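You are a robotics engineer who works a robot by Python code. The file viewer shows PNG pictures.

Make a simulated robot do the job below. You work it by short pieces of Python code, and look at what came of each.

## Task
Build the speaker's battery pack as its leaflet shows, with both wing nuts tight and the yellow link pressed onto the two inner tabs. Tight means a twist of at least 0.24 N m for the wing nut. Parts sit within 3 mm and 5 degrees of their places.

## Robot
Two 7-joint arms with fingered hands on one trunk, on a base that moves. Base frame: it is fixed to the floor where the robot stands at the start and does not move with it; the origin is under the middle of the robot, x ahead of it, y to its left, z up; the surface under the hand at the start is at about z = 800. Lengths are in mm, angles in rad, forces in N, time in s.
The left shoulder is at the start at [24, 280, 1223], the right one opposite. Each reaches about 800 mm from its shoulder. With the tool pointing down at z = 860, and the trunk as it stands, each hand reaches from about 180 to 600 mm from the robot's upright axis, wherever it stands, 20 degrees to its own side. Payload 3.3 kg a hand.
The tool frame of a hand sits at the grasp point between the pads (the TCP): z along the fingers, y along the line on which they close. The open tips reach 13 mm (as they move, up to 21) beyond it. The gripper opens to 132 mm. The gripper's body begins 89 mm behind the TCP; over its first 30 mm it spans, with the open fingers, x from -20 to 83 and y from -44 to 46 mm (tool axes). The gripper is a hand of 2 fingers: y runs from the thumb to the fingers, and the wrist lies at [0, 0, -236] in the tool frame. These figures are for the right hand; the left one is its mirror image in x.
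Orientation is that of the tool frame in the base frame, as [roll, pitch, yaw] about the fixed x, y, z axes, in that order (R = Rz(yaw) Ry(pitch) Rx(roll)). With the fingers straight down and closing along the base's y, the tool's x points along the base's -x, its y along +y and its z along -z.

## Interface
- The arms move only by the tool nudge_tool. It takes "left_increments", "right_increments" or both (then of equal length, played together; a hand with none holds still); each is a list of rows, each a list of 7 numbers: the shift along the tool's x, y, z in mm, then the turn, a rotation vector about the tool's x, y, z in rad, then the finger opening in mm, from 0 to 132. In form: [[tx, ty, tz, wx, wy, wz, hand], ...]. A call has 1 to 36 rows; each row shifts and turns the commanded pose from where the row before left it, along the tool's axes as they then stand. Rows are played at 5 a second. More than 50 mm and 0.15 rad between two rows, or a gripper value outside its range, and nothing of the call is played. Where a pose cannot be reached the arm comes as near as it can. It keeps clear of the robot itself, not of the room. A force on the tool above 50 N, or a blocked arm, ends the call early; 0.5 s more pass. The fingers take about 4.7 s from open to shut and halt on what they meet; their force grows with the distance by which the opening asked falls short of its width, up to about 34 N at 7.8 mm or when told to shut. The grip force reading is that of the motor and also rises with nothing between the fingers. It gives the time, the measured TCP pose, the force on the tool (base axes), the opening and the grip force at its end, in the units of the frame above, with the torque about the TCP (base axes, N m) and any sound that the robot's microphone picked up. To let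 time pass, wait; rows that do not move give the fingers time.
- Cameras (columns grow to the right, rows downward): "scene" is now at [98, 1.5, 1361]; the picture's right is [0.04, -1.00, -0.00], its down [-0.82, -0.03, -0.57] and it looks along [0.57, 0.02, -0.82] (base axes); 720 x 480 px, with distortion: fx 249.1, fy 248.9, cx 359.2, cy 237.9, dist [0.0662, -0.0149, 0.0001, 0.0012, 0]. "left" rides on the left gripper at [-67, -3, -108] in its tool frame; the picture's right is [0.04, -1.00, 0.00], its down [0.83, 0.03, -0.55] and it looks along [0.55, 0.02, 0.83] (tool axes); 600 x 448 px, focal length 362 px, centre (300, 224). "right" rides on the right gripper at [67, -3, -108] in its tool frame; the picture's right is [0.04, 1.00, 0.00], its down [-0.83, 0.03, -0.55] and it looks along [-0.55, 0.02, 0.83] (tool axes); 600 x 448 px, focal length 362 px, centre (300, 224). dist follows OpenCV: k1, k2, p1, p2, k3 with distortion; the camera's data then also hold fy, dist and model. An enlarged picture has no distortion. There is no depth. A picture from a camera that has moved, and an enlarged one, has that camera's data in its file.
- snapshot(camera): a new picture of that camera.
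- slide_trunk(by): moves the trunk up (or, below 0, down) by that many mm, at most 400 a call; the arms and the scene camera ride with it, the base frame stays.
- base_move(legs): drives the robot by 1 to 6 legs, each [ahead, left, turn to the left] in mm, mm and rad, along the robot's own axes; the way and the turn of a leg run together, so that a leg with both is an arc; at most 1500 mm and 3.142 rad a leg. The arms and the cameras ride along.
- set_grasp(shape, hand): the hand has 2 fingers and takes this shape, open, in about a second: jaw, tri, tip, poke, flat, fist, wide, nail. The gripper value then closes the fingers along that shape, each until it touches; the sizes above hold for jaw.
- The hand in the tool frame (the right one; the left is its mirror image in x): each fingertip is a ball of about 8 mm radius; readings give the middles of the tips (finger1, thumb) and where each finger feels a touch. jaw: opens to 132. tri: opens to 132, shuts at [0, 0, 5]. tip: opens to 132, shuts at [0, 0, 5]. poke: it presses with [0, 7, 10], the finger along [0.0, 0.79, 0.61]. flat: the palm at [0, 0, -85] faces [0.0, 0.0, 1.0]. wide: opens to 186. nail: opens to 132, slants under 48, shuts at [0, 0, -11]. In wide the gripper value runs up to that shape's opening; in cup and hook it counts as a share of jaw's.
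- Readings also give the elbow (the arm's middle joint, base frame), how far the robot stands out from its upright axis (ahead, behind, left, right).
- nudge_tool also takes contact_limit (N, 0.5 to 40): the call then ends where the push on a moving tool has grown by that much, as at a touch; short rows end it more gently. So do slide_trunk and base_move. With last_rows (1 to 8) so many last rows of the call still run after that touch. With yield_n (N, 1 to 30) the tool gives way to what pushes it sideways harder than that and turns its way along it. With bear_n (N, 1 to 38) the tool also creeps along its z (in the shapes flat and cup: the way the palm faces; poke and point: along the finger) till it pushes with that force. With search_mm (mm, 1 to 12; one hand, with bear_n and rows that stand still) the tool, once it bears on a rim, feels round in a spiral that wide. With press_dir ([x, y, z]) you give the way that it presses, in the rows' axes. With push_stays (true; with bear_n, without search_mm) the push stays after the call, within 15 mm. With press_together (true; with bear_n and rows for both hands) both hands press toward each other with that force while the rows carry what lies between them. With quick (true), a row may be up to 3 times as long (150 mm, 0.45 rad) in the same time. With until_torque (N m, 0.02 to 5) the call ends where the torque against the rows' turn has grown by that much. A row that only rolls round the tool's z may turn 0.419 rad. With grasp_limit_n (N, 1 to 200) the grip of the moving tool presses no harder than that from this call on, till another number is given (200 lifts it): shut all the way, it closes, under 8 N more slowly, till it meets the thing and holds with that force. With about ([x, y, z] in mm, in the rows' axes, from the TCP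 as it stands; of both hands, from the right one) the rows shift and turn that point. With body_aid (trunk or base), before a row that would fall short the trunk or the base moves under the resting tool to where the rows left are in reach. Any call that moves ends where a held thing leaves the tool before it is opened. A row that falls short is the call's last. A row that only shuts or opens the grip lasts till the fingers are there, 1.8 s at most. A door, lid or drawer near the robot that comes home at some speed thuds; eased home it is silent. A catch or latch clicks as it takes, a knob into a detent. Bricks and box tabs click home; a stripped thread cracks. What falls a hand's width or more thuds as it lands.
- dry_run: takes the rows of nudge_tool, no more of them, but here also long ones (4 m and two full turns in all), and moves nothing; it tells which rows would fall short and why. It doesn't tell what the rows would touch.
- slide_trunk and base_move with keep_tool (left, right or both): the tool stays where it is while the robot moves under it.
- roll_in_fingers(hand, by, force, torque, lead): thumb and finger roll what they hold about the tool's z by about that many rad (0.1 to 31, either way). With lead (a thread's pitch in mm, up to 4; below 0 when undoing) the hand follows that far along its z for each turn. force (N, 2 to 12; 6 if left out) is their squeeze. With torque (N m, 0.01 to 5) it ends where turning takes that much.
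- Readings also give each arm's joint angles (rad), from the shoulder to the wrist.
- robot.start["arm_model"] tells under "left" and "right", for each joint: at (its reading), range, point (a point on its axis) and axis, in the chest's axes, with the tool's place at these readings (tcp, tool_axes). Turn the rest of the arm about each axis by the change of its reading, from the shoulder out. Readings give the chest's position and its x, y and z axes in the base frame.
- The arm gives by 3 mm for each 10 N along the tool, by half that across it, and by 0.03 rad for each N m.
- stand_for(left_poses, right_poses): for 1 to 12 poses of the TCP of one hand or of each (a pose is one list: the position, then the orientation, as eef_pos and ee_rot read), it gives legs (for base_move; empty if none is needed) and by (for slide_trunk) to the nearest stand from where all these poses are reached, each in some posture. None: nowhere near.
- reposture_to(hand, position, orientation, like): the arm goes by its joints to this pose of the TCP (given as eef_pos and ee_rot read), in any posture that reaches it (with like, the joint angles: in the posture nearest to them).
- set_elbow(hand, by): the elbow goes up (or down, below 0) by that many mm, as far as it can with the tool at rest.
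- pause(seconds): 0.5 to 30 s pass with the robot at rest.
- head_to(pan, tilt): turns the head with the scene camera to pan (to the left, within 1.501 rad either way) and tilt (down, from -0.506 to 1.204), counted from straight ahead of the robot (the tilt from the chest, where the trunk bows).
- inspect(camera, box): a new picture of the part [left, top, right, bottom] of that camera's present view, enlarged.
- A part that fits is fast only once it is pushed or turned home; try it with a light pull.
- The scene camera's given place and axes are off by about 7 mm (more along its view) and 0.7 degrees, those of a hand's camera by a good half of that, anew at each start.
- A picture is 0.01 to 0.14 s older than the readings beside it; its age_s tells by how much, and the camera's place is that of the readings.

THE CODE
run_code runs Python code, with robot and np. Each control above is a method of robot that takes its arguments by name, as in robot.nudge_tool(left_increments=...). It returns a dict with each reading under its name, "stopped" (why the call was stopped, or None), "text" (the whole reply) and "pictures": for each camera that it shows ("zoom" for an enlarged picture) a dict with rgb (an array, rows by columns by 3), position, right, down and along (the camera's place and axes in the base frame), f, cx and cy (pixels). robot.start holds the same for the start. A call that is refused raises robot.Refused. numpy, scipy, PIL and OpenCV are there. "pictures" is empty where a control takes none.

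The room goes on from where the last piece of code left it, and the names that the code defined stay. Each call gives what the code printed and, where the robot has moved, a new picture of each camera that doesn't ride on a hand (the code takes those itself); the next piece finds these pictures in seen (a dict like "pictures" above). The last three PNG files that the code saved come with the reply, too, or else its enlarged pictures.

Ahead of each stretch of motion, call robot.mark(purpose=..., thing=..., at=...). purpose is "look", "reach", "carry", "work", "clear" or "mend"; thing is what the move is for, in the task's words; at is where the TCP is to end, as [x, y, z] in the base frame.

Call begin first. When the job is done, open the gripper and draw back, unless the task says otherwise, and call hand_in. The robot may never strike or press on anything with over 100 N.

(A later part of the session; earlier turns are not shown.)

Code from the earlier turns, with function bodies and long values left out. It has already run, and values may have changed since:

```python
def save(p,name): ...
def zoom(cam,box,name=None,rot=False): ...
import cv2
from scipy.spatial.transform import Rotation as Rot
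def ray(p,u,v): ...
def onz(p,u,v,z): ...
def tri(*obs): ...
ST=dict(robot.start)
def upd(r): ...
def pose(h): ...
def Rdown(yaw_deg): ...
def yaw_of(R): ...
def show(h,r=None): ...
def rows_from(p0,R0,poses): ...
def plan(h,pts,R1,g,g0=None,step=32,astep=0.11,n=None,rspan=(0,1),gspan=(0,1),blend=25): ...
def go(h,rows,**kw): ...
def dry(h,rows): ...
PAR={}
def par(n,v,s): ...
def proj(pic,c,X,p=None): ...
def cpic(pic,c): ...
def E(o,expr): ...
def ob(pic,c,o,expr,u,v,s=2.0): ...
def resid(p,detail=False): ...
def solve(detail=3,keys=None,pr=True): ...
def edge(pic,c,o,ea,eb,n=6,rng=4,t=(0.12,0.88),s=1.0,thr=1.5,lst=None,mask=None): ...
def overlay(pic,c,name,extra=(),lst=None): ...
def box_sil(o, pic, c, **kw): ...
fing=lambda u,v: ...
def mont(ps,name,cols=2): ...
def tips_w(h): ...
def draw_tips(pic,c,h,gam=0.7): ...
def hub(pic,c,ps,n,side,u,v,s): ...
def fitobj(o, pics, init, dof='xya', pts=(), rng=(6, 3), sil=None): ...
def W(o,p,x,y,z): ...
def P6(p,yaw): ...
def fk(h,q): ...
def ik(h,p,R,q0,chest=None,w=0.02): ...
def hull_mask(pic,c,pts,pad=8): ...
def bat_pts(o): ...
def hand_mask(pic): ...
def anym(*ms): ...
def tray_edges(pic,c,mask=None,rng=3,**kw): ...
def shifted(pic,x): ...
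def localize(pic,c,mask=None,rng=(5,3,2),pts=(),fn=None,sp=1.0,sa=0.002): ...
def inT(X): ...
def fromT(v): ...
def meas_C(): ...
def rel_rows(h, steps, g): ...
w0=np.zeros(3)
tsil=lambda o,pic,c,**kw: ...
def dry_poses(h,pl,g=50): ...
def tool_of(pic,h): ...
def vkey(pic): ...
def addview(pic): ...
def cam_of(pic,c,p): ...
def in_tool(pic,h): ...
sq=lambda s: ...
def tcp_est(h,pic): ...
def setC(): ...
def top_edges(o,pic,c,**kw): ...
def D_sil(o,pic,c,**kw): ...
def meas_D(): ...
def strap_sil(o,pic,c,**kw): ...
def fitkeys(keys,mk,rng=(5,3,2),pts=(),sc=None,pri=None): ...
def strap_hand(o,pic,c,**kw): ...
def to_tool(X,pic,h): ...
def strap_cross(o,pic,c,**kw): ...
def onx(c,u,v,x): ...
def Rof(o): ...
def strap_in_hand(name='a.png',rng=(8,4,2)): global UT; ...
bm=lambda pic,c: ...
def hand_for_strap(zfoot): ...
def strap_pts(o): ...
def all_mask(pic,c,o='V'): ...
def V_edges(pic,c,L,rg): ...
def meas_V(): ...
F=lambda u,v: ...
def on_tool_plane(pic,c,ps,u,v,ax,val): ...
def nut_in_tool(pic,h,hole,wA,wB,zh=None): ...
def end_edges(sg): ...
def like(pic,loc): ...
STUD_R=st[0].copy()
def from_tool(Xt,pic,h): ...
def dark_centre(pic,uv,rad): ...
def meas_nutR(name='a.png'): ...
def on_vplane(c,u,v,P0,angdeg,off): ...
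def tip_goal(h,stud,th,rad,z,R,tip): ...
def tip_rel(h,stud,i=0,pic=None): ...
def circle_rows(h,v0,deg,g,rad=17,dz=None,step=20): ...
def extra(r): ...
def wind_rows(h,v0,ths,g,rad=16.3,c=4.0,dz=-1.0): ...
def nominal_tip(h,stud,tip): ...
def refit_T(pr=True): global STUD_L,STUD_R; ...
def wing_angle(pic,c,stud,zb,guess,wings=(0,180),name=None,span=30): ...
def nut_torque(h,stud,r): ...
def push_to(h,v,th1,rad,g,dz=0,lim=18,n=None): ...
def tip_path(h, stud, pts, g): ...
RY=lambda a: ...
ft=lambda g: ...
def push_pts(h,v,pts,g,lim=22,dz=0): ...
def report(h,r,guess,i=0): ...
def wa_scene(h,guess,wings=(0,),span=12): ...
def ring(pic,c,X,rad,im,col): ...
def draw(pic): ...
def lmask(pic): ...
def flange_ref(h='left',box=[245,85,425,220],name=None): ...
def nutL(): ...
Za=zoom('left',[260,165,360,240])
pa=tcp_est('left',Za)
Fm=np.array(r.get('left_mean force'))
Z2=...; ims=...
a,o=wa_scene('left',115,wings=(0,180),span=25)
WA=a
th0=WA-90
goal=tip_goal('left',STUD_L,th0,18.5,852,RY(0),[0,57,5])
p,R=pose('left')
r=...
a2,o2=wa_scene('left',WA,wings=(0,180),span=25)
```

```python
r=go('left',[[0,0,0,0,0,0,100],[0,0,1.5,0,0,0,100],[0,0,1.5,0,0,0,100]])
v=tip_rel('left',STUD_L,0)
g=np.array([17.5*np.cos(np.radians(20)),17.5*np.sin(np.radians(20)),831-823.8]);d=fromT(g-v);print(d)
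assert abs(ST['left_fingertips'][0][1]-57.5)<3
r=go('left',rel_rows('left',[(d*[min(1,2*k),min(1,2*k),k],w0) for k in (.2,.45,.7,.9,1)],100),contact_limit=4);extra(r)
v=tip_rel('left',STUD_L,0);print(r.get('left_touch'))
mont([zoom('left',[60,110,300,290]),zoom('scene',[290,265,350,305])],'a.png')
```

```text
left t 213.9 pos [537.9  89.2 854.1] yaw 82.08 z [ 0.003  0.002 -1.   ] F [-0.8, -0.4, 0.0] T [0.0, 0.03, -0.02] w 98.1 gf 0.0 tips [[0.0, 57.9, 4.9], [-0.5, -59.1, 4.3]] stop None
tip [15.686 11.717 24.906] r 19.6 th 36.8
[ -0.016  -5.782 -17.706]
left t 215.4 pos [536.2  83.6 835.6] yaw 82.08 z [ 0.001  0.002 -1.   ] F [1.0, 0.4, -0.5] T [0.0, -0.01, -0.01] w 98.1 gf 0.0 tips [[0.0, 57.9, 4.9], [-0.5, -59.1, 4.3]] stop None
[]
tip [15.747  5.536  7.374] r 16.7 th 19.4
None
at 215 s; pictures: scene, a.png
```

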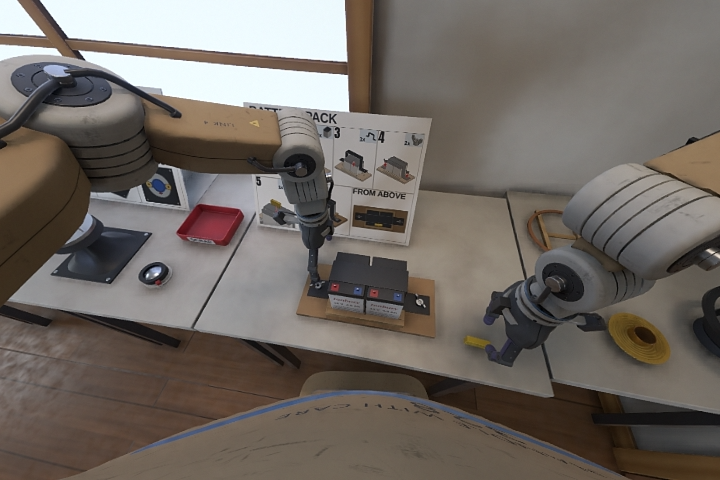

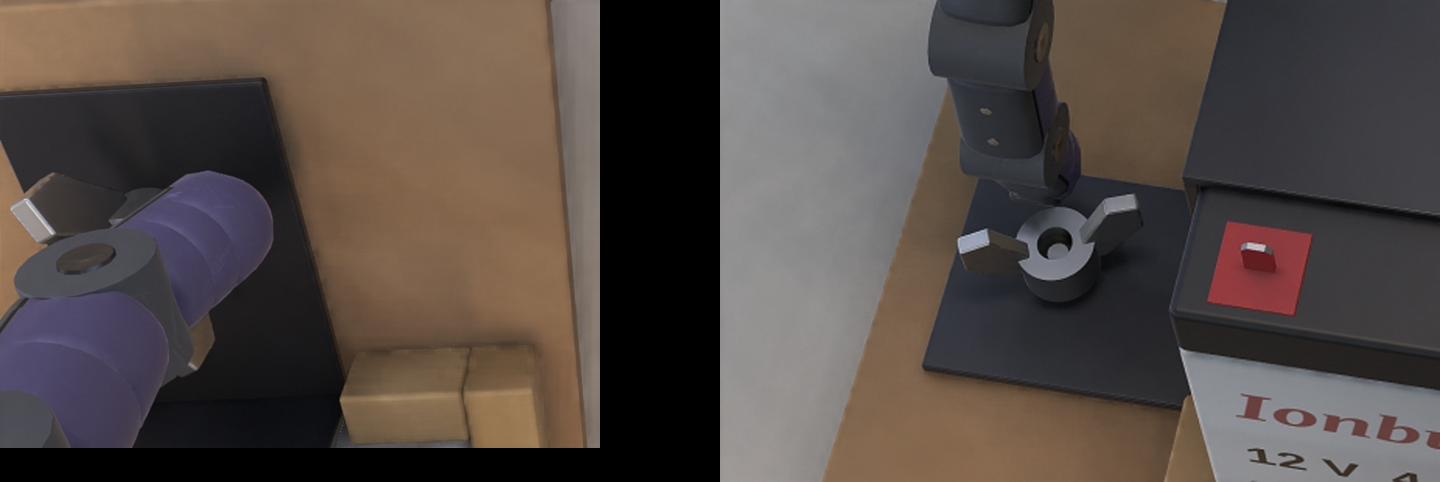

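```python
robot.mark(purpose='work',thing='left wing nut',at=list(map(float,pose('left')[0]-[0,0,4])))
TIP=[0,57.6,5]
v0=nominal_tip('left',STUD_L,TIP);print(v0)
st=wind_rows('left',v0,np.arange(0,-361,-20),100,rad=16,c=3.2,dz=-1.1)
r=go('left',rel_rows('left',st,100),contact_limit=8);extra(r);print(r.get('left_touch'))
v=tip_rel('left',STUD_L,0);print(nominal_tip('left',STUD_L,TIP));nut_torque('left',STUD_L,r)
mont([zoom('left',[60,110,300,290]),zoom('scene',[290,265,350,305])],'a.png')
```

```text
[16.047  5.535  7.274]
left t 220.0 pos [534.6  77.3 834.6] yaw 82.08 z [ 0.001  0.004 -1.   ] F [-0.2, 2.0, -0.1] T [-0.01, 0.08, -0.16] w 95.9 gf 0.0 tips [[0.6, 53.0, 6.5], [-0.5, -59.1, 4.3]] stop None
[]
[[7.1, 60.7, -1.9], None]
tip [19.59  -0.954  4.358] r 19.6 th -2.8
[14.991 -0.343  5.858]
F tray [-0.466  1.955 -0.1  ] torque about stud: wrench -0.018 touch 0.019712311607629554
at 220 s; pictures: scene, a.png
```

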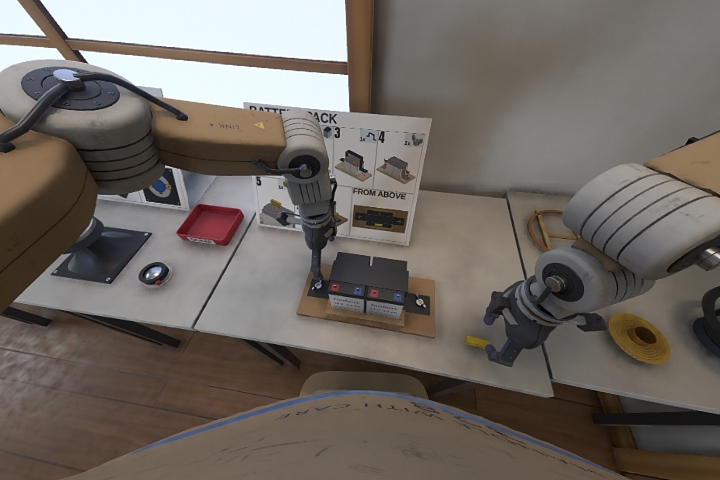

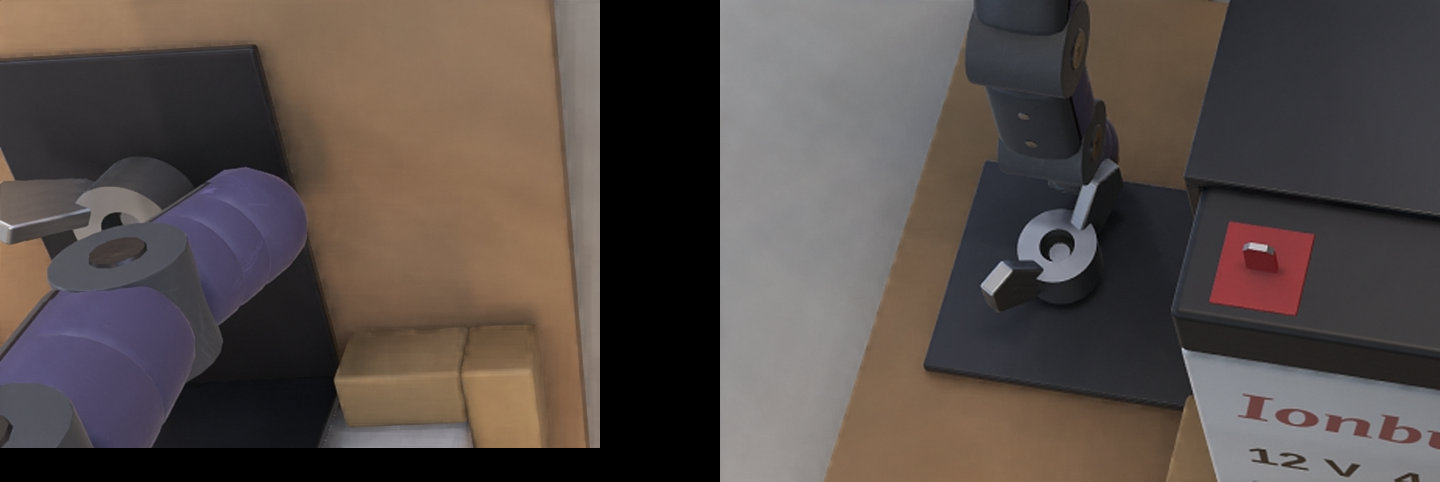

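```python
v0=np.array([14.7,-0.2,5.9])
st=wind_rows('left',v0,np.arange(-20,-721,-20),100,rad=16,c=3.2,dz=-1.8)
r=go('left',rel_rows('left',st,100),contact_limit=8);extra(r);print(r.get('left_touch'))
v=tip_rel('left',STUD_L,0);print(nominal_tip('left',STUD_L,TIP));nut_torque('left',STUD_L,r)
mont([zoom('left',[60,110,300,290]),zoom('scene',[297,272,342,302])],'a.png')
```

```text
left t 228.3 pos [534.3  86.3 832.4] yaw 82.08 z [-0.     0.002 -1.   ] F [0.5, 0.1, -0.2] T [0.02, 0.04, 0.0] w 99.2 gf 0.1 tips [[0.4, 58.2, 4.9], [-0.5, -59.1, 4.3]] stop stopped in row 36 (left hand): the force on the tool changed by as much as was asked; the commanded pose now lies on the row's line, as far along as the tool got
["stopped in row 36 (left hand): the force on the tool changed by as much as was asked; the commanded pose now lies on the row's line, as far along as the tool got"]
[[5.0, 64.1, 7.0], None]
tip [12.722  7.604  3.594] r 14.8 th 30.9
[13.323  8.002  3.494]
F tray [ 0.482  0.166 -0.2  ] torque about stud: wrench 0.008 touch -0.0003312965355745845
at 228 s; pictures: scene, a.png
```

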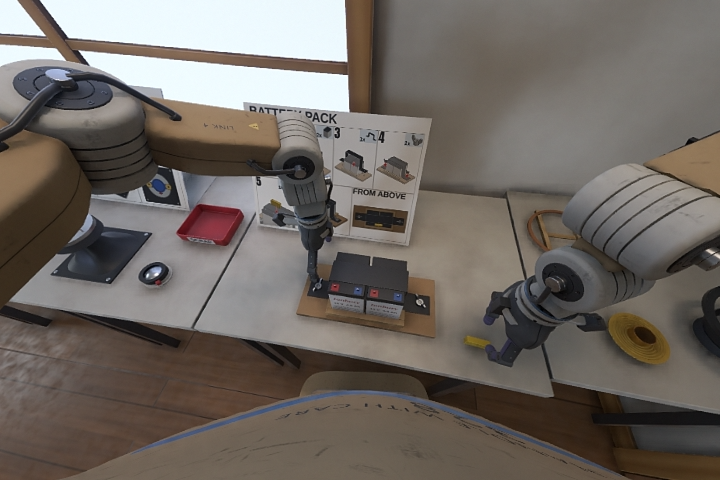

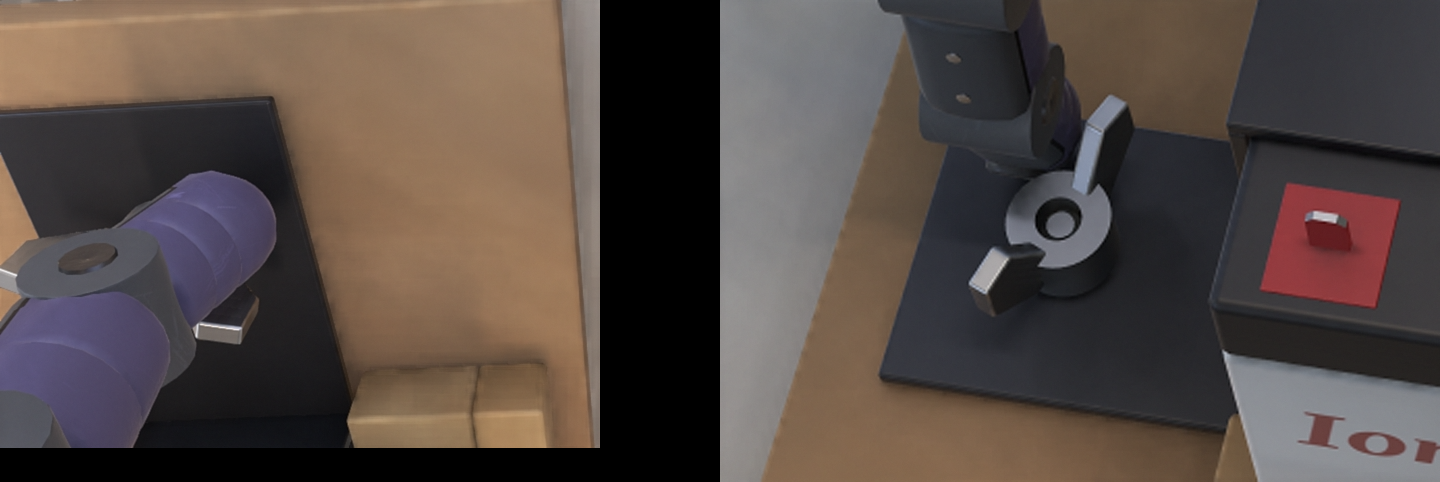

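```python
s=zoom('scene',[307,277,331,293]);s2=zoom('scene',[408,293,432,309])
def ax_z(s,uv,stud):
    o,d=ray(cpic(s,'scene'),*uv);t=((stud-o)[:2]@d[:2])/(d[:2]@d[:2]);return o+d*t-stud
for pic,stud in((s,STUD_L),(s2,STUD_R)):
    print(proj(pic,'scene',np.array([stud,stud+[0,0,1]])))
Rr=robot.snapshot(camera='right')['pictures']['right']
mont([s,s2,zoom('scene',[255,200,405,300]),robot.snapshot(camera='left')['pictures']['left']],'a.png')
print(r['text'])
```

```text
[[344.697 255.774]
 [343.672 252.729]]
[[357.291 256.27 ]
 [358.713 253.48 ]]
t: 228.3
left_eef_pos: [534.3, 86.3, 832.4]
left_ee_rot: [3.141, 0.002, -1.709]
left_contact_force: [0.5, 0.1, -0.2]
left_ft_torque: [0.02, 0.04, 0.0]
left_gripper_width: 99.2
left_finger_force: 0.1
left_shape: jaw
left_fingertips: [[0.4, 58.2, 4.9], [-0.5, -59.1, 4.3]]
left_touch: [[5.0, 64.1, 7.0], -]
left_joint angles: [1.6, 0.066, -1.967, 1.342, -1.189, 0.094, -0.421]
left_elbow: [438.1, 251.7, 1212.5]
right_eef_pos: [357.4, -246.6, 878.7]
right_ee_rot: [3.139, 0.006, -1.783]
right_contact_force: [-0.4, 0.1, 0.5]
right_ft_torque: [-0.01, -0.01, 0.0]
right_gripper_width: 34.9
right_finger_force: 0.0
right_shape: jaw
right_fingertips: [[0.6, 24.3, 4.8], [0.1, -25.7, 3.7]]
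right_joint angles: [1.82, 0.49, -2.073, 2.496, -1.162, -0.183, 0.559]
right_elbow: [413.9, -419.0, 1272.6]
left joints allow a turn about the tool's z of: [2.967, -3.491]
trunk travel left (down, up): [-502.0, 259.0]
robot x, y, heading: [119.8, -23.1, 0.006]
stands out: [488.0, 309.0, 343.0, 468.0]
chest position: [132.5, -25.2, 1221.4]
chest axes: [[0.9997, 0.004, -0.0232], [-0.004, 1.0, 0.0005], [0.0232, -0.0004, 0.9997]]
head pan, tilt: [0.037, 0.956]
stopped in row 36 (left hand): the force on the tool changed by as much as was asked; the commanded pose now lies on the row's line, as far along as the tool got
at 228 s; pictures: a.png
```

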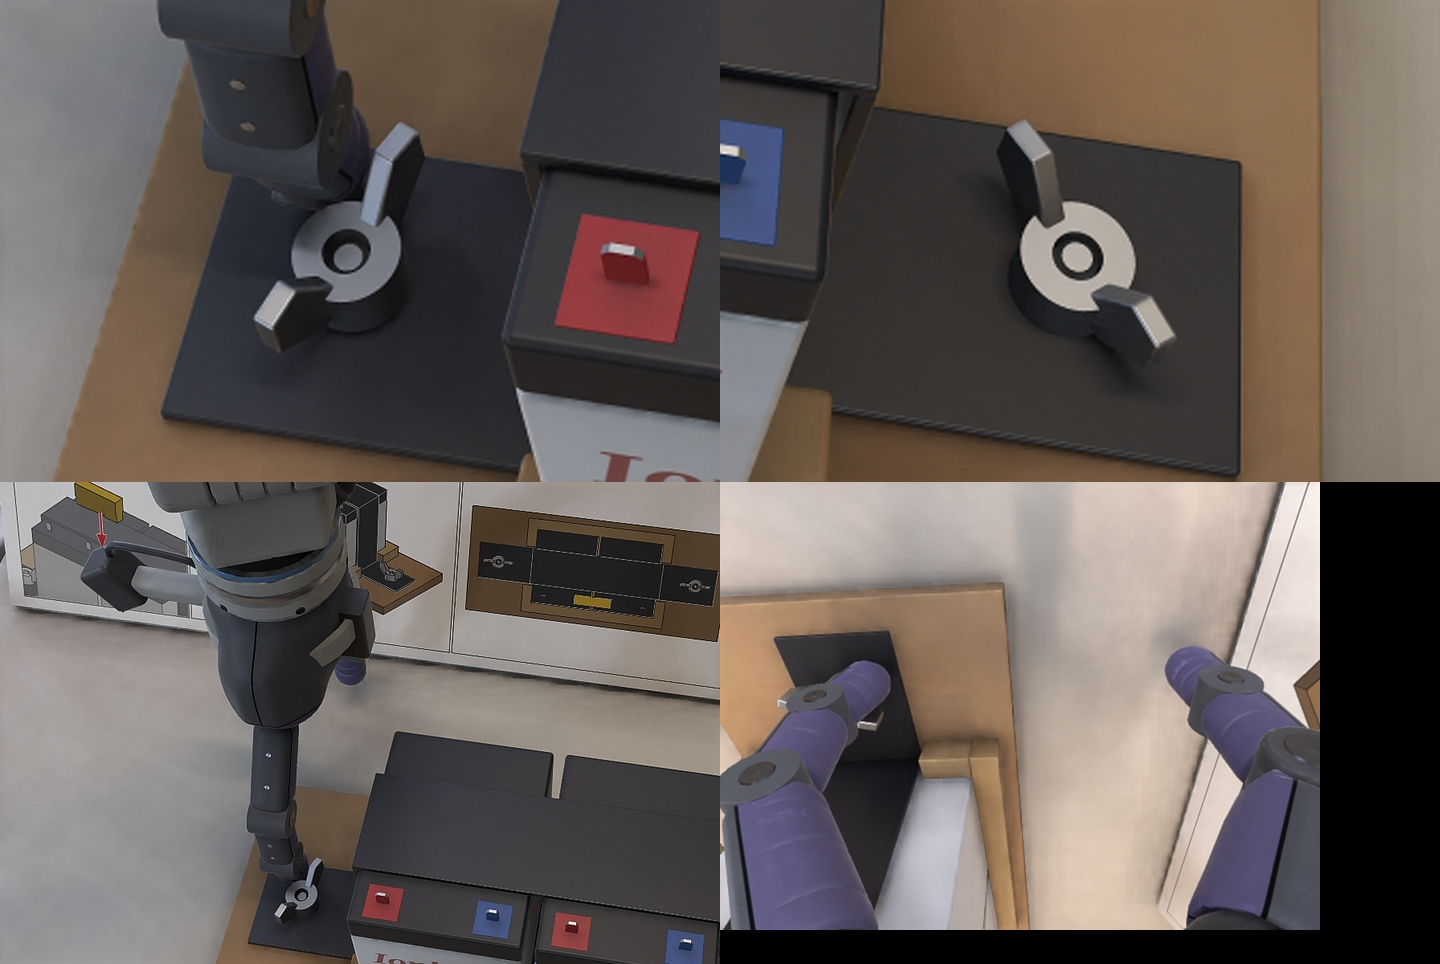

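```python
def waL(guess,zb,span=20):
    s=zoom('scene',[297,272,342,302]);return wing_angle(s,'scene',STUD_L+[-0.2,-0.45,0],zb,guess,wings=(0,180),span=span)
a0,o0=waL(-24,816)
v0=nominal_tip('left',STUD_L,TIP);print(v0)
st=wind_rows('left',v0,[20,10,0,-10,-20],100,rad=16,c=2.5,dz=0.4)
r=go('left',rel_rows('left',st+[st[-1]]*2,100),contact_limit=8);extra(r);print(r.get('left_touch'),r.get('left_mean force'))
v=tip_rel('left',STUD_L,0);print(nominal_tip('left',STUD_L,TIP));nut_torque('left',STUD_L,r)
a,o=waL(-40,816,25)
mont([o0,o,zoom('left',[60,110,300,290])],'a.png')
```

```text
wing angle -22.0 shift [0. 0.]
[13.323  8.002  3.494]
left t 230.2 pos [532.2  74.6 833.5] yaw 81.57 z [-0.003  0.004 -1.   ] F [2.8, 3.8, 1.8] T [0.0, 0.03, -0.27] w 98.7 gf 0.0 tips [[-0.4, 56.4, 5.3], [-0.5, -59.1, 4.3]] stop None
[]
[[3.4, 64.4, 2.2], None] [2.64, 3.19, 0.93]
tip [14.378 -2.672  4.852] r 14.6 th -10.5
[13.174 -3.057  5.155]
F tray [2.189 3.515 0.93 ] torque about stud: wrench 0.032 touch 0.036254556707330694
wing angle -59.0 shift [0. 0.]
at 230 s; pictures: scene, a.png
```

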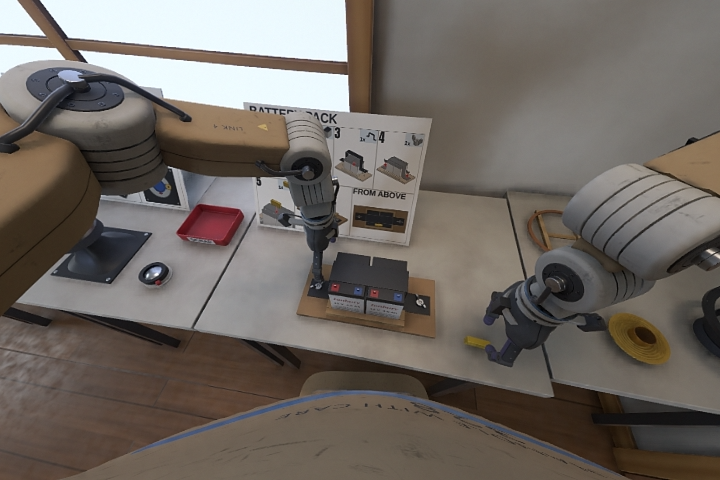

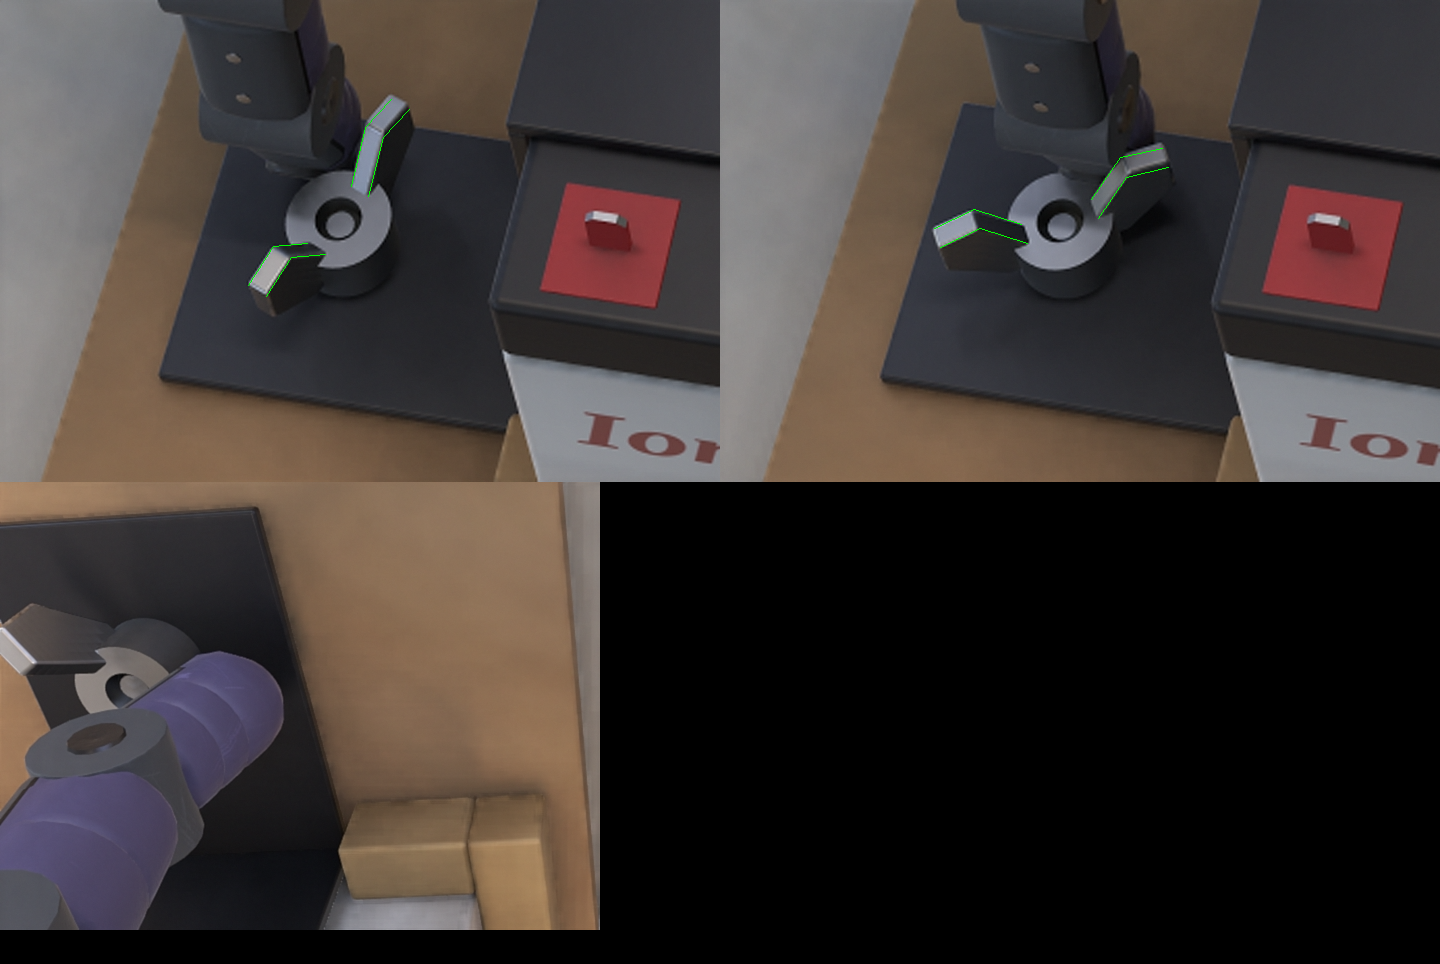

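```python
v0=np.array([12.4,-5.0,5.1])-[0.7,0,0]
st=wind_rows('left',v0,np.arange(-40,-441,-20),100,rad=16.3,c=3.0,dz=-1.0)
r=go('left',rel_rows('left',st,100),contact_limit=8);extra(r);print(r.get('left_touch'))
v=tip_rel('left',STUD_L,0);print(nominal_tip('left',STUD_L,TIP));nut_torque('left',STUD_L,r)
a,o=waL(np.degrees(np.arctan2(v[1],v[0]))-40,815,30)
mont([zoom('scene',[307,277,331,293]),o,zoom('left',[60,110,300,290])],'a.png')
```

```text
left t 235.3 pos [521.2  62.8 833.4] yaw 82.02 z [ 0.002  0.007 -1.   ] F [3.1, 0.6, -0.3] T [-0.01, 0.03, 0.01] w 98.6 gf 0.0 tips [[-0.1, 55.3, 5.7], [-0.5, -59.1, 4.3]] stop None
[]
[[-4.3, 64.5, 0.0], None]
tip [  5.003 -17.209   3.56 ] r 17.9 th -73.8
[  2.702 -17.303   4.208]
F tray [ 2.992  1.01  -0.3  ] torque about stud: wrench 0.124 touch 0.03483863475466458
wing angle -122.28885522057305 shift [0. 0.]
at 236 s; pictures: scene, a.png
```

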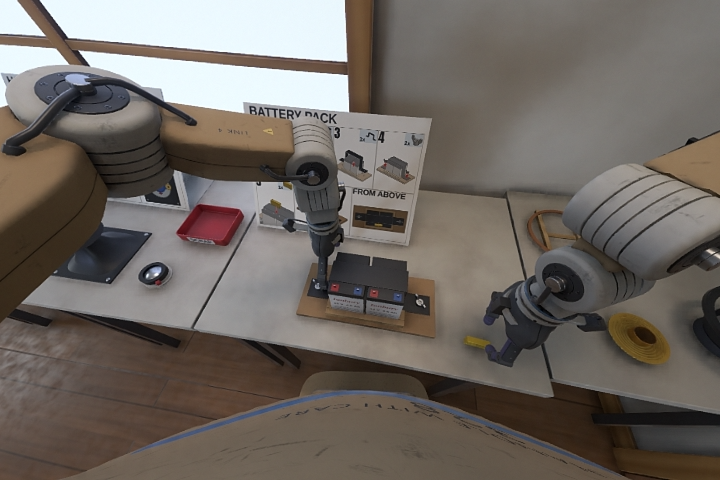

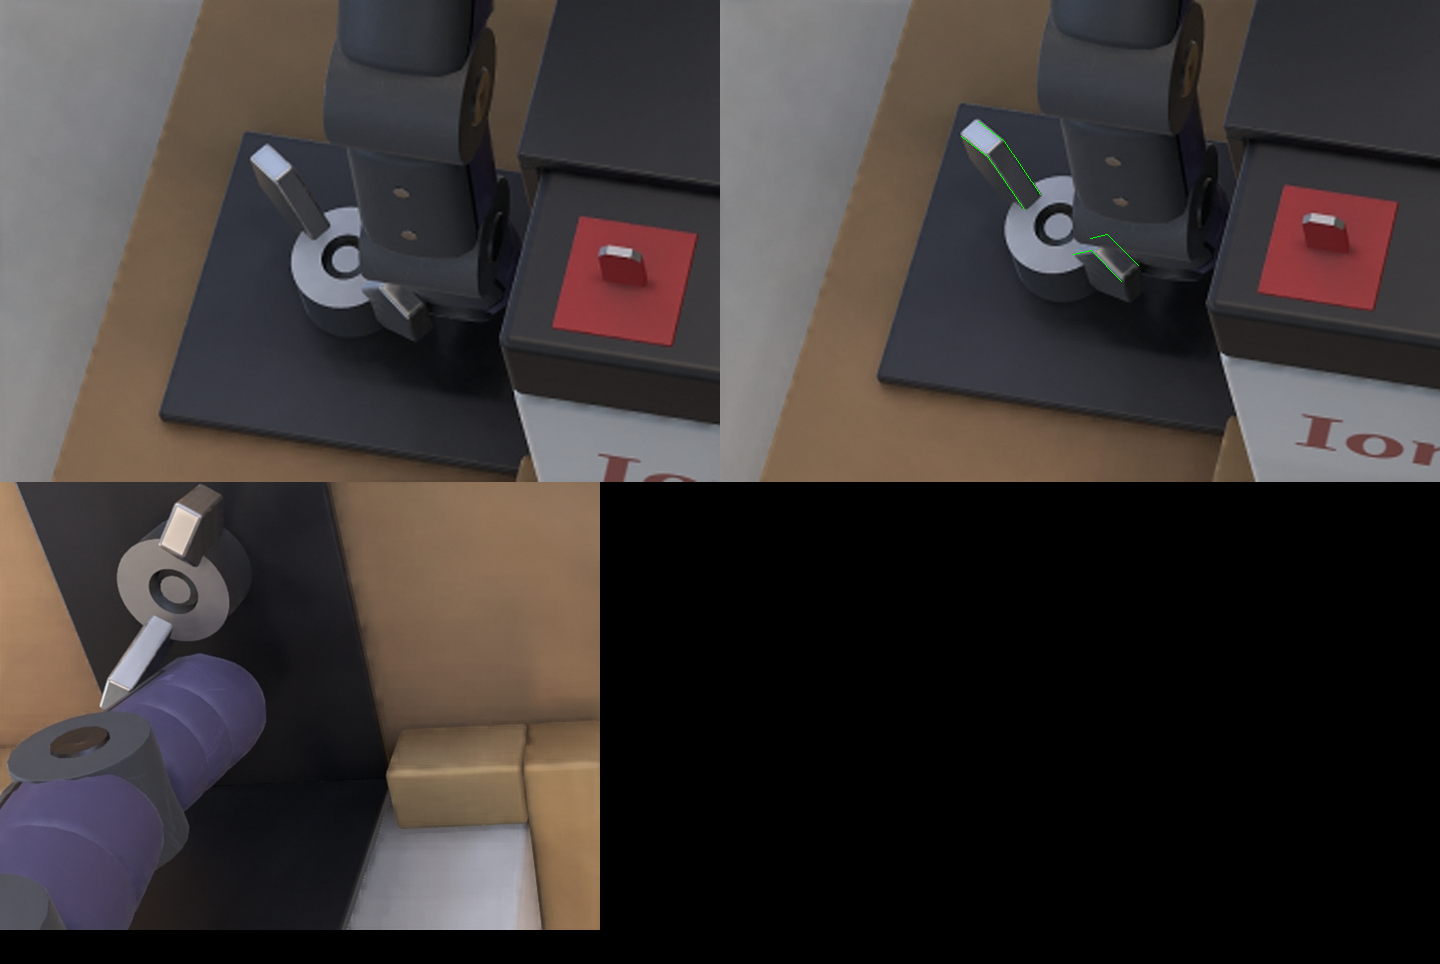

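```python
def qcmd(t,rad=16.3,c=3.0): th=np.radians(t);return np.array([rad*np.cos(th)-c*np.cos(th+np.radians(55)),rad*np.sin(th),0])
def tq(r,h='left',stud=None):
    stud=STUD_L;F=np.array(r.get(h+'_mean force') or r[h+'_contact_force']);R=pose(h)[1];p=tcp_est(h,robot.snapshot(camera=h)['pictures'][h])
    tt=[t for t in (r.get(h+'_touch') or []) if t is not None]
    Ft=Rot.from_euler('z',-PAR['Ta']).apply(F)
    t2=np.cross(p+R.apply(tt[0])-stud,F)[2]/1000 if len(tt)==1 else 0
    print('F tray',Ft,'touch',tt,'torque %.3f'%t2);return t2,Ft
TH=-80;ims=[]
for arc in (140,60,60):
    ths=np.arange(TH-20,TH-arc-1,-20)
    st=wind_rows('left',qcmd(TH)+([0,-0.6,0] if TH==-80 else 0),ths,100,rad=16.3,c=3.0,dz=-arc/300)
    r=go('left',rel_rows('left',st,100),contact_limit=7);TH=ths[-1]
    v=tip_rel('left',STUD_L,0);t,Ft=tq(r);a,o=waL(np.degrees(np.arctan2(v[1],v[0]))-40,814.3,30);ims.append(o)
    if r['stopped'] or t>0.06 or np.linalg.norm(Ft)>5: break
mont(ims+[zoom('left',[60,110,300,290])],'a.png');print(TH)
```

```text
left t 237.9 pos [513.1  91.1 831.6] yaw 82.20 z [-0.003  0.003 -1.   ] F [-3.3, -1.6, 0.5] T [-0.02, 0.07, 0.14] w 103.4 gf 0.1 tips [[0.2, 62.4, 4.1], [-0.5, -59.1, 4.3]] stop None
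tip [-13.603   9.767   3.255] r 16.7 th 144.3
F tray [-3.056 -2.028  0.5  ] touch [[-3.2, 57.0, 4.2]] torque 0.057
wing angle 119.82096252354742 shift [0. 0.]
left t 239.1 pos [523.6  95.6 830.5] yaw 82.14 z [-0.006  0.004 -1.   ] F [-9.8, -2.4, -0.9] T [-0.03, -0.06, 0.17] w 106.2 gf 0.0 tips [[-0.1, 64.5, 4.2], [-0.5, -59.1, 4.3]] stop None
tip [-5.191 15.572  2.812] r 16.4 th 108.4
F tray [-9.39  -3.691 -0.9  ] touch [[0.5, 60.2, 3.5]] torque 0.144
wing angle 87.93484496880211 shift [0. 0.]
-280
at 239 s; pictures: scene, a.png
```

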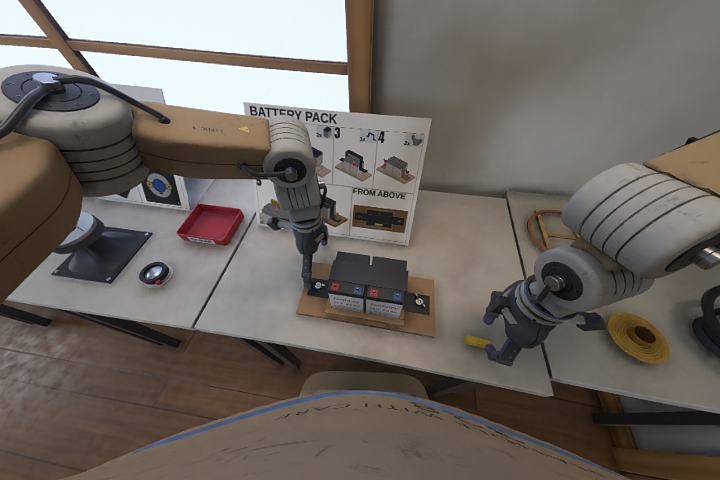

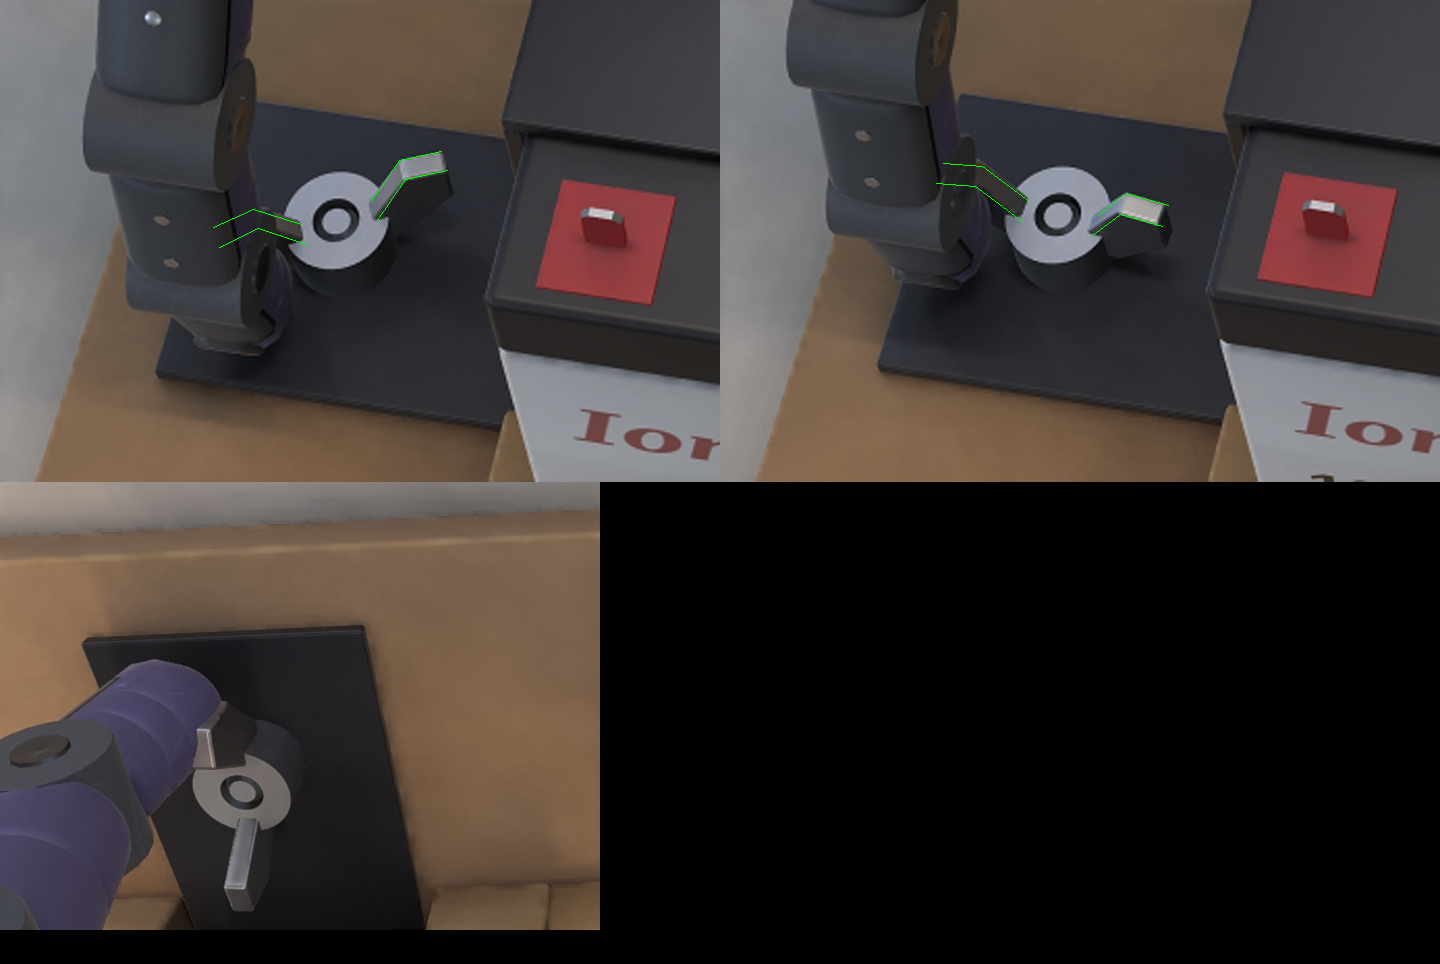

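```python
def handrel():
    Z=zoom('left',[60,110,300,290]);X=STUD_L.copy();uv=dark_centre(Z,proj(Z,'left',X)[0],2.0*Z['f']/135)
    a,o=wing_angle(Z,'left',STUD_L,814,WA,span=15);return a,o
WA=88
sA=zoom('scene',[290,225,470,345])
def step(d,lim):
    d=fromT([d[0],d[1],0]);st=[(d*k,w0) for k in (.2,.45,.7,.9,1,1,1,1)]
    r=go('left',rel_rows('left',st,100),contact_limit=lim);extra(r)
    v=tip_rel('left',STUD_L,0);t,Ft=tq(r);nut_torque('left',STUD_L,r);return r,v,t,Ft
r,v,t,Ft=step((7.5,-4.0),14)
a,o=waL(80,814.3,15);WA=a;a2,o2=handrel()
sB=zoom('scene',[290,225,470,345])
def shift(A,B,box):
    f=lambda P:np.asarray(P['rgb']).astype(np.float32).mean(2)[box[1]:box[3],box[0]:box[2]]
    a,b=f(A),f(B);W=np.eye(2,3,dtype=np.float32);_,W=cv2.findTransformECC(a,b,W,cv2.MOTION_TRANSLATION,(3,100,1e-5),None,3);return W[:,2].round(2)
def traymove(A,B): print('px shift: leaflet',shift(A,B,[400,20,520,100]),'tray near-left',shift(A,B,[10,330,120,400]),'tray near-right',shift(A,B,[520,400,620,470]))
traymove(sA,sB)
mont([o,o2,sA,sB],'a.png')
```

```text
left t 241.3 pos [529.3  93.5 831.4] yaw 81.52 z [-0.018  0.012 -1.   ] F [-16.5, 5.4, 1.1] T [0.0, 0.13, -0.19] w 103.7 gf 0.1 tips [[-0.3, 59.4, 5.3], [-0.5, -59.1, 4.3]] stop None
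[]
tip [ 4.99  15.716  3.382] r 16.5 th 72.4
F tray [-17.48    3.076   0.51 ] touch [[2.2, 54.9, 5.3]] torque 0.260
F tray [-17.48    3.076   0.51 ] torque about stud: wrench 0.262 touch 0.2595578382852753
wing angle 87.5 shift [0. 0.]
wing angle 87.5 shift [  8 -12]
px shift: leaflet [ 0.76 -0.44] tray near-left [  3.92 -16.46] tray near-right [-1.88 -3.93]
at 242 s; pictures: scene, a.png
```

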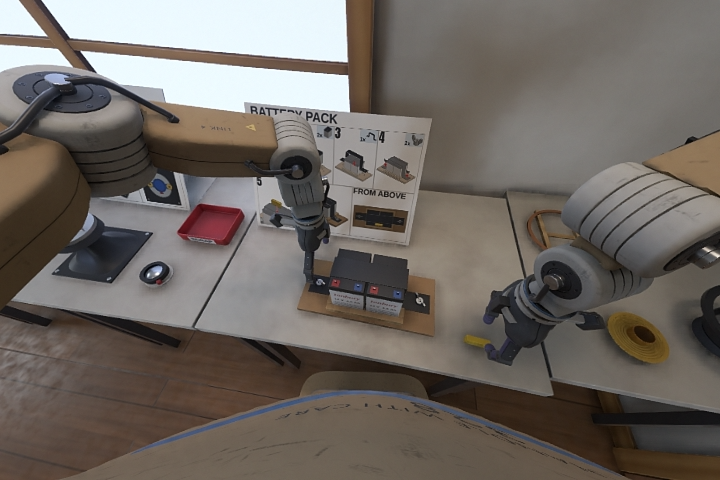

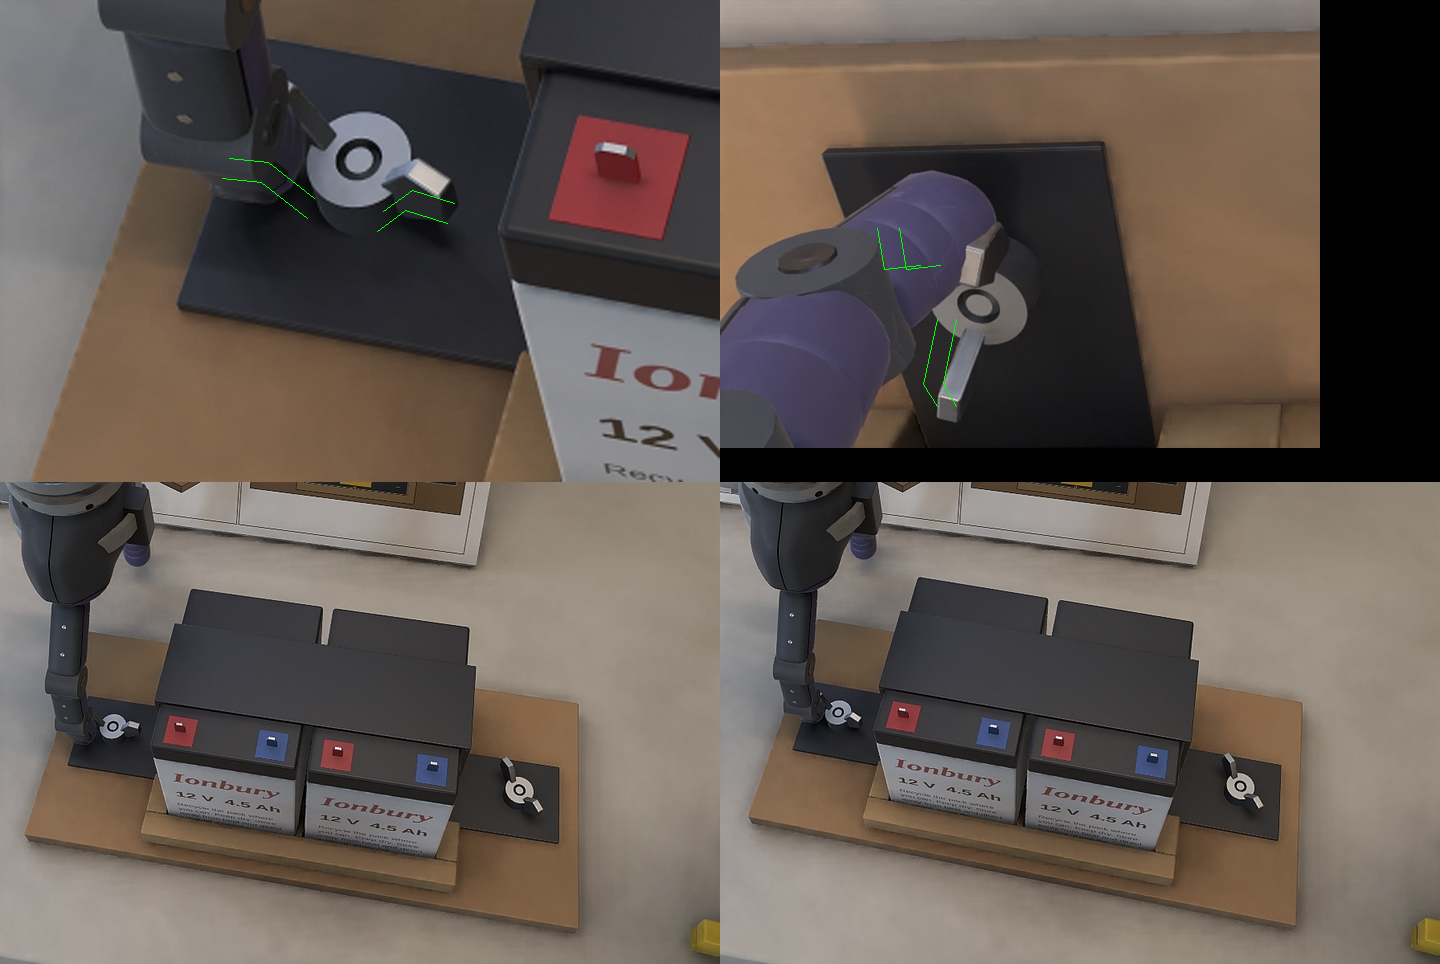

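```python
sL=zoom('scene',[297,268,342,298]);sR=zoom('scene',[397,287,442,317])
def stud_from(s,guess):
    uv=dark_centre(s,guess,3.35*s['f']/590);return uv,onz(cpic(s,'scene'),*uv,823.7)
uL,XL=stud_from(sL,(359,223));uR,XR=stud_from(sR,proj(sR,'scene',STUD_R+[2,0,0])[0]);print(uL,XL,uR,XR,np.linalg.norm(XL-XR))
old=(PAR['Tx'],PAR['Ty'],PAR['Ta']);relo={o:(inT([PAR[o+'x'],PAR[o+'y'],0]),PAR[o+'a']-PAR['Ta']) for o in 'CDV'}
c=(XL+XR)/2;PAR['Tx'],PAR['Ty']=c[0],c[1];PAR['Ta']=float(np.arctan2(*(XL-XR)[1::-1])-np.pi/2)
for o,(q,a) in relo.items(): X=E('T',f'{q[0]},{q[1]},0')(PAR);PAR[o+'x'],PAR[o+'y'],PAR[o+'a']=X[0],X[1],a+PAR['Ta']
print(old,np.degrees(PAR['Ta']))
s=refit_T();print(STUD_L,STUD_R)
v=tip_rel('left',STUD_L,0);t,Ft=tq(r);nut_torque('left',STUD_L,r)
def waL(guess,zb=814.2,span=15):
    s=zoom('scene',[297,268,342,298]);uv,X=stud_from(s,proj(s,'scene',STUD_L)[0]);return wing_angle(s,'scene',X,zb,guess,wings=(180,),span=span)
a,o=waL(78);WA=a;a2,o2=handrel();a3,o3=wa_scene('right',36)
mont([o,o2,s,o3],'a.png')
```

```text
(np.float64(356.25633898305085), np.float64(223.25633898305085)) [471.328  86.776 823.7  ] (np.float64(364.5001381805103), np.float64(214.73176558943513)) [ 434.109 -140.703  823.7  ] 230.50355579179225
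(447.31090709810036, -26.573196118440347, -0.13435138385818163) -9.291955357826373
T {'x': 452.48, 'y': -26.7, 'a': np.float64(-9.41)} med 0.13 36
[471.427  87.034 823.824] [ 433.777 -140.471  823.824]
tip [-3.946 15.104  3.382] r 15.6 th 104.6
F tray [-17.564   2.553   0.51 ] touch [[2.2, 54.9, 5.3]] torque 0.224
F tray [-17.564   2.553   0.51 ] torque about stud: wrench 0.226 touch 0.2241731928374708
wing angle 71.0 shift [0. 0.]
wing angle 70.0 shift [-5  6]
wing angle 36.5 shift [0. 0.]
at 242 s; pictures: a.png
```

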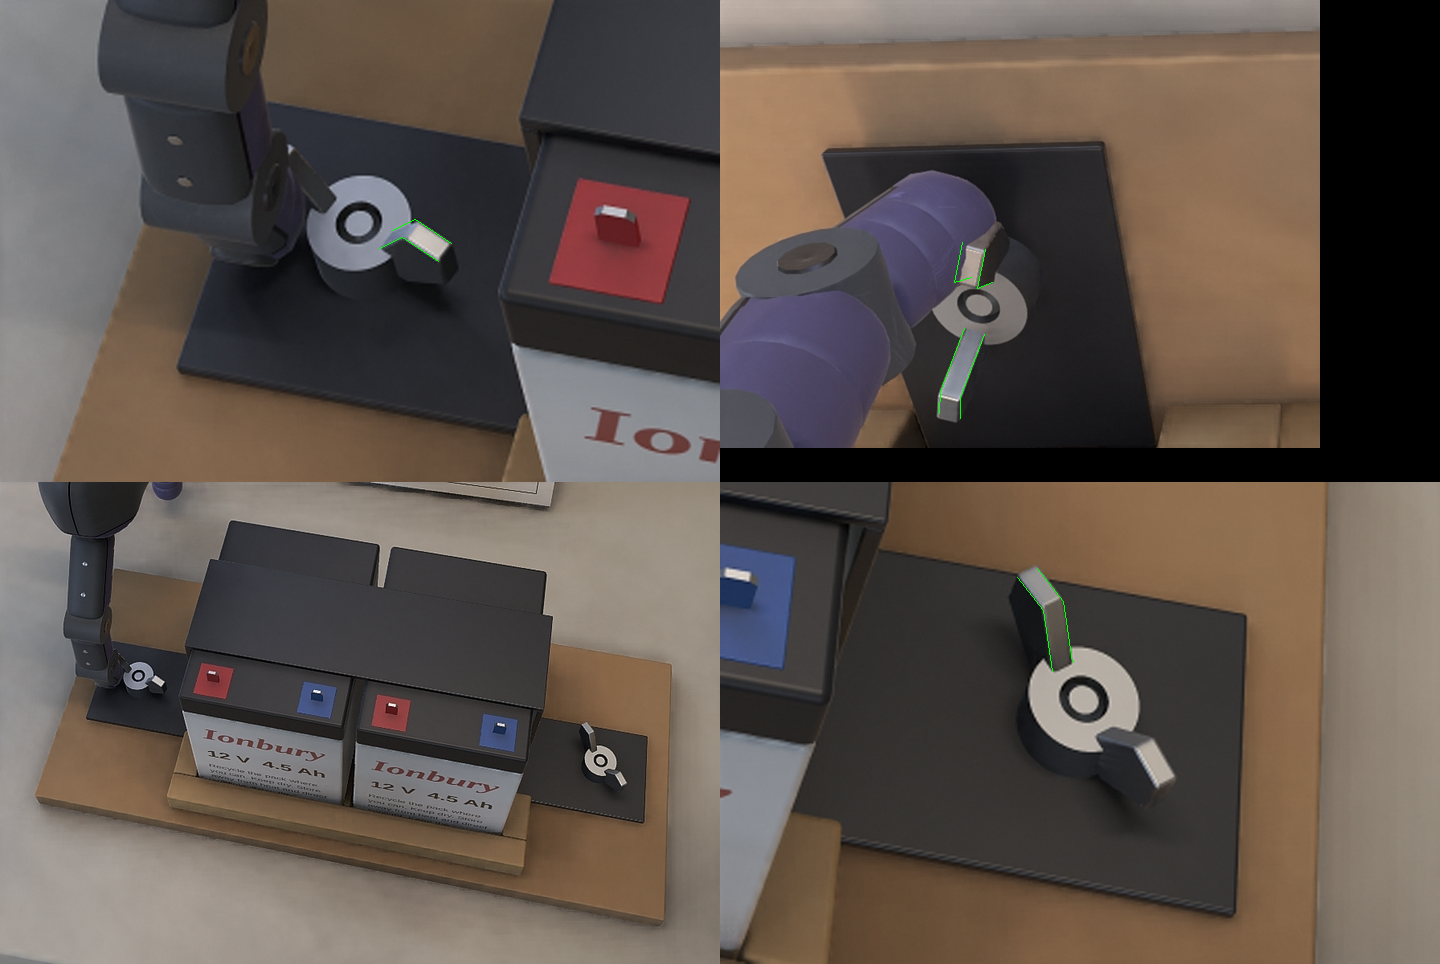

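```python
Ph=E('T','0,-15,0')(PAR);Ph[2]=934
robot.mark(purpose='reach',thing='battery pack',at=[float(Ph[0]),float(Ph[1]),929.])
rows=plan('right',[(400,-160,962),(Ph[0],Ph[1],955),Ph],RY(0),0,g0=20,gspan=(0,0.5),step=26,blend=30)
print(len(rows));t=robot.dry_run(right_increments=rows)['text'];print(t)
if t.startswith('every row'):
    r=go('right',rows,grasp_limit_n=12);extra(r);show('left')
    mont([robot.snapshot(camera='right')['pictures']['right'],zoom('scene',[290,225,470,345])],'a.png')
```

```text
13
every row is in reach
right fingertips at the last pose, as now bent (base frame): [[425.0, -37.0, 930.0], [475.0, -45.0, 931.0]]
right t 245.3 pos [448.  -40.9 934.8] yaw 80.59 z [ 0.001 -0.003 -1.   ] F [-0.3, 0.9, -0.1] T [0.03, 0.0, -0.01] w 0.3 gf 2.9 tips [[0.6, 6.3, 4.1], [-0.2, -7.2, 2.8]] stop None
[]
left t 245.3 pos [529.5  93.9 830.1] yaw 81.57 z [-0.016  0.01  -1.   ] F [-15.7, 3.6, 2.0] T [0.01, 0.17, -0.11] w 100.1 gf 0.3 tips [[-0.1, 58.5, 5.2], [-0.5, -59.1, 4.3]] stop None
at 245 s; pictures: scene, a.png
```

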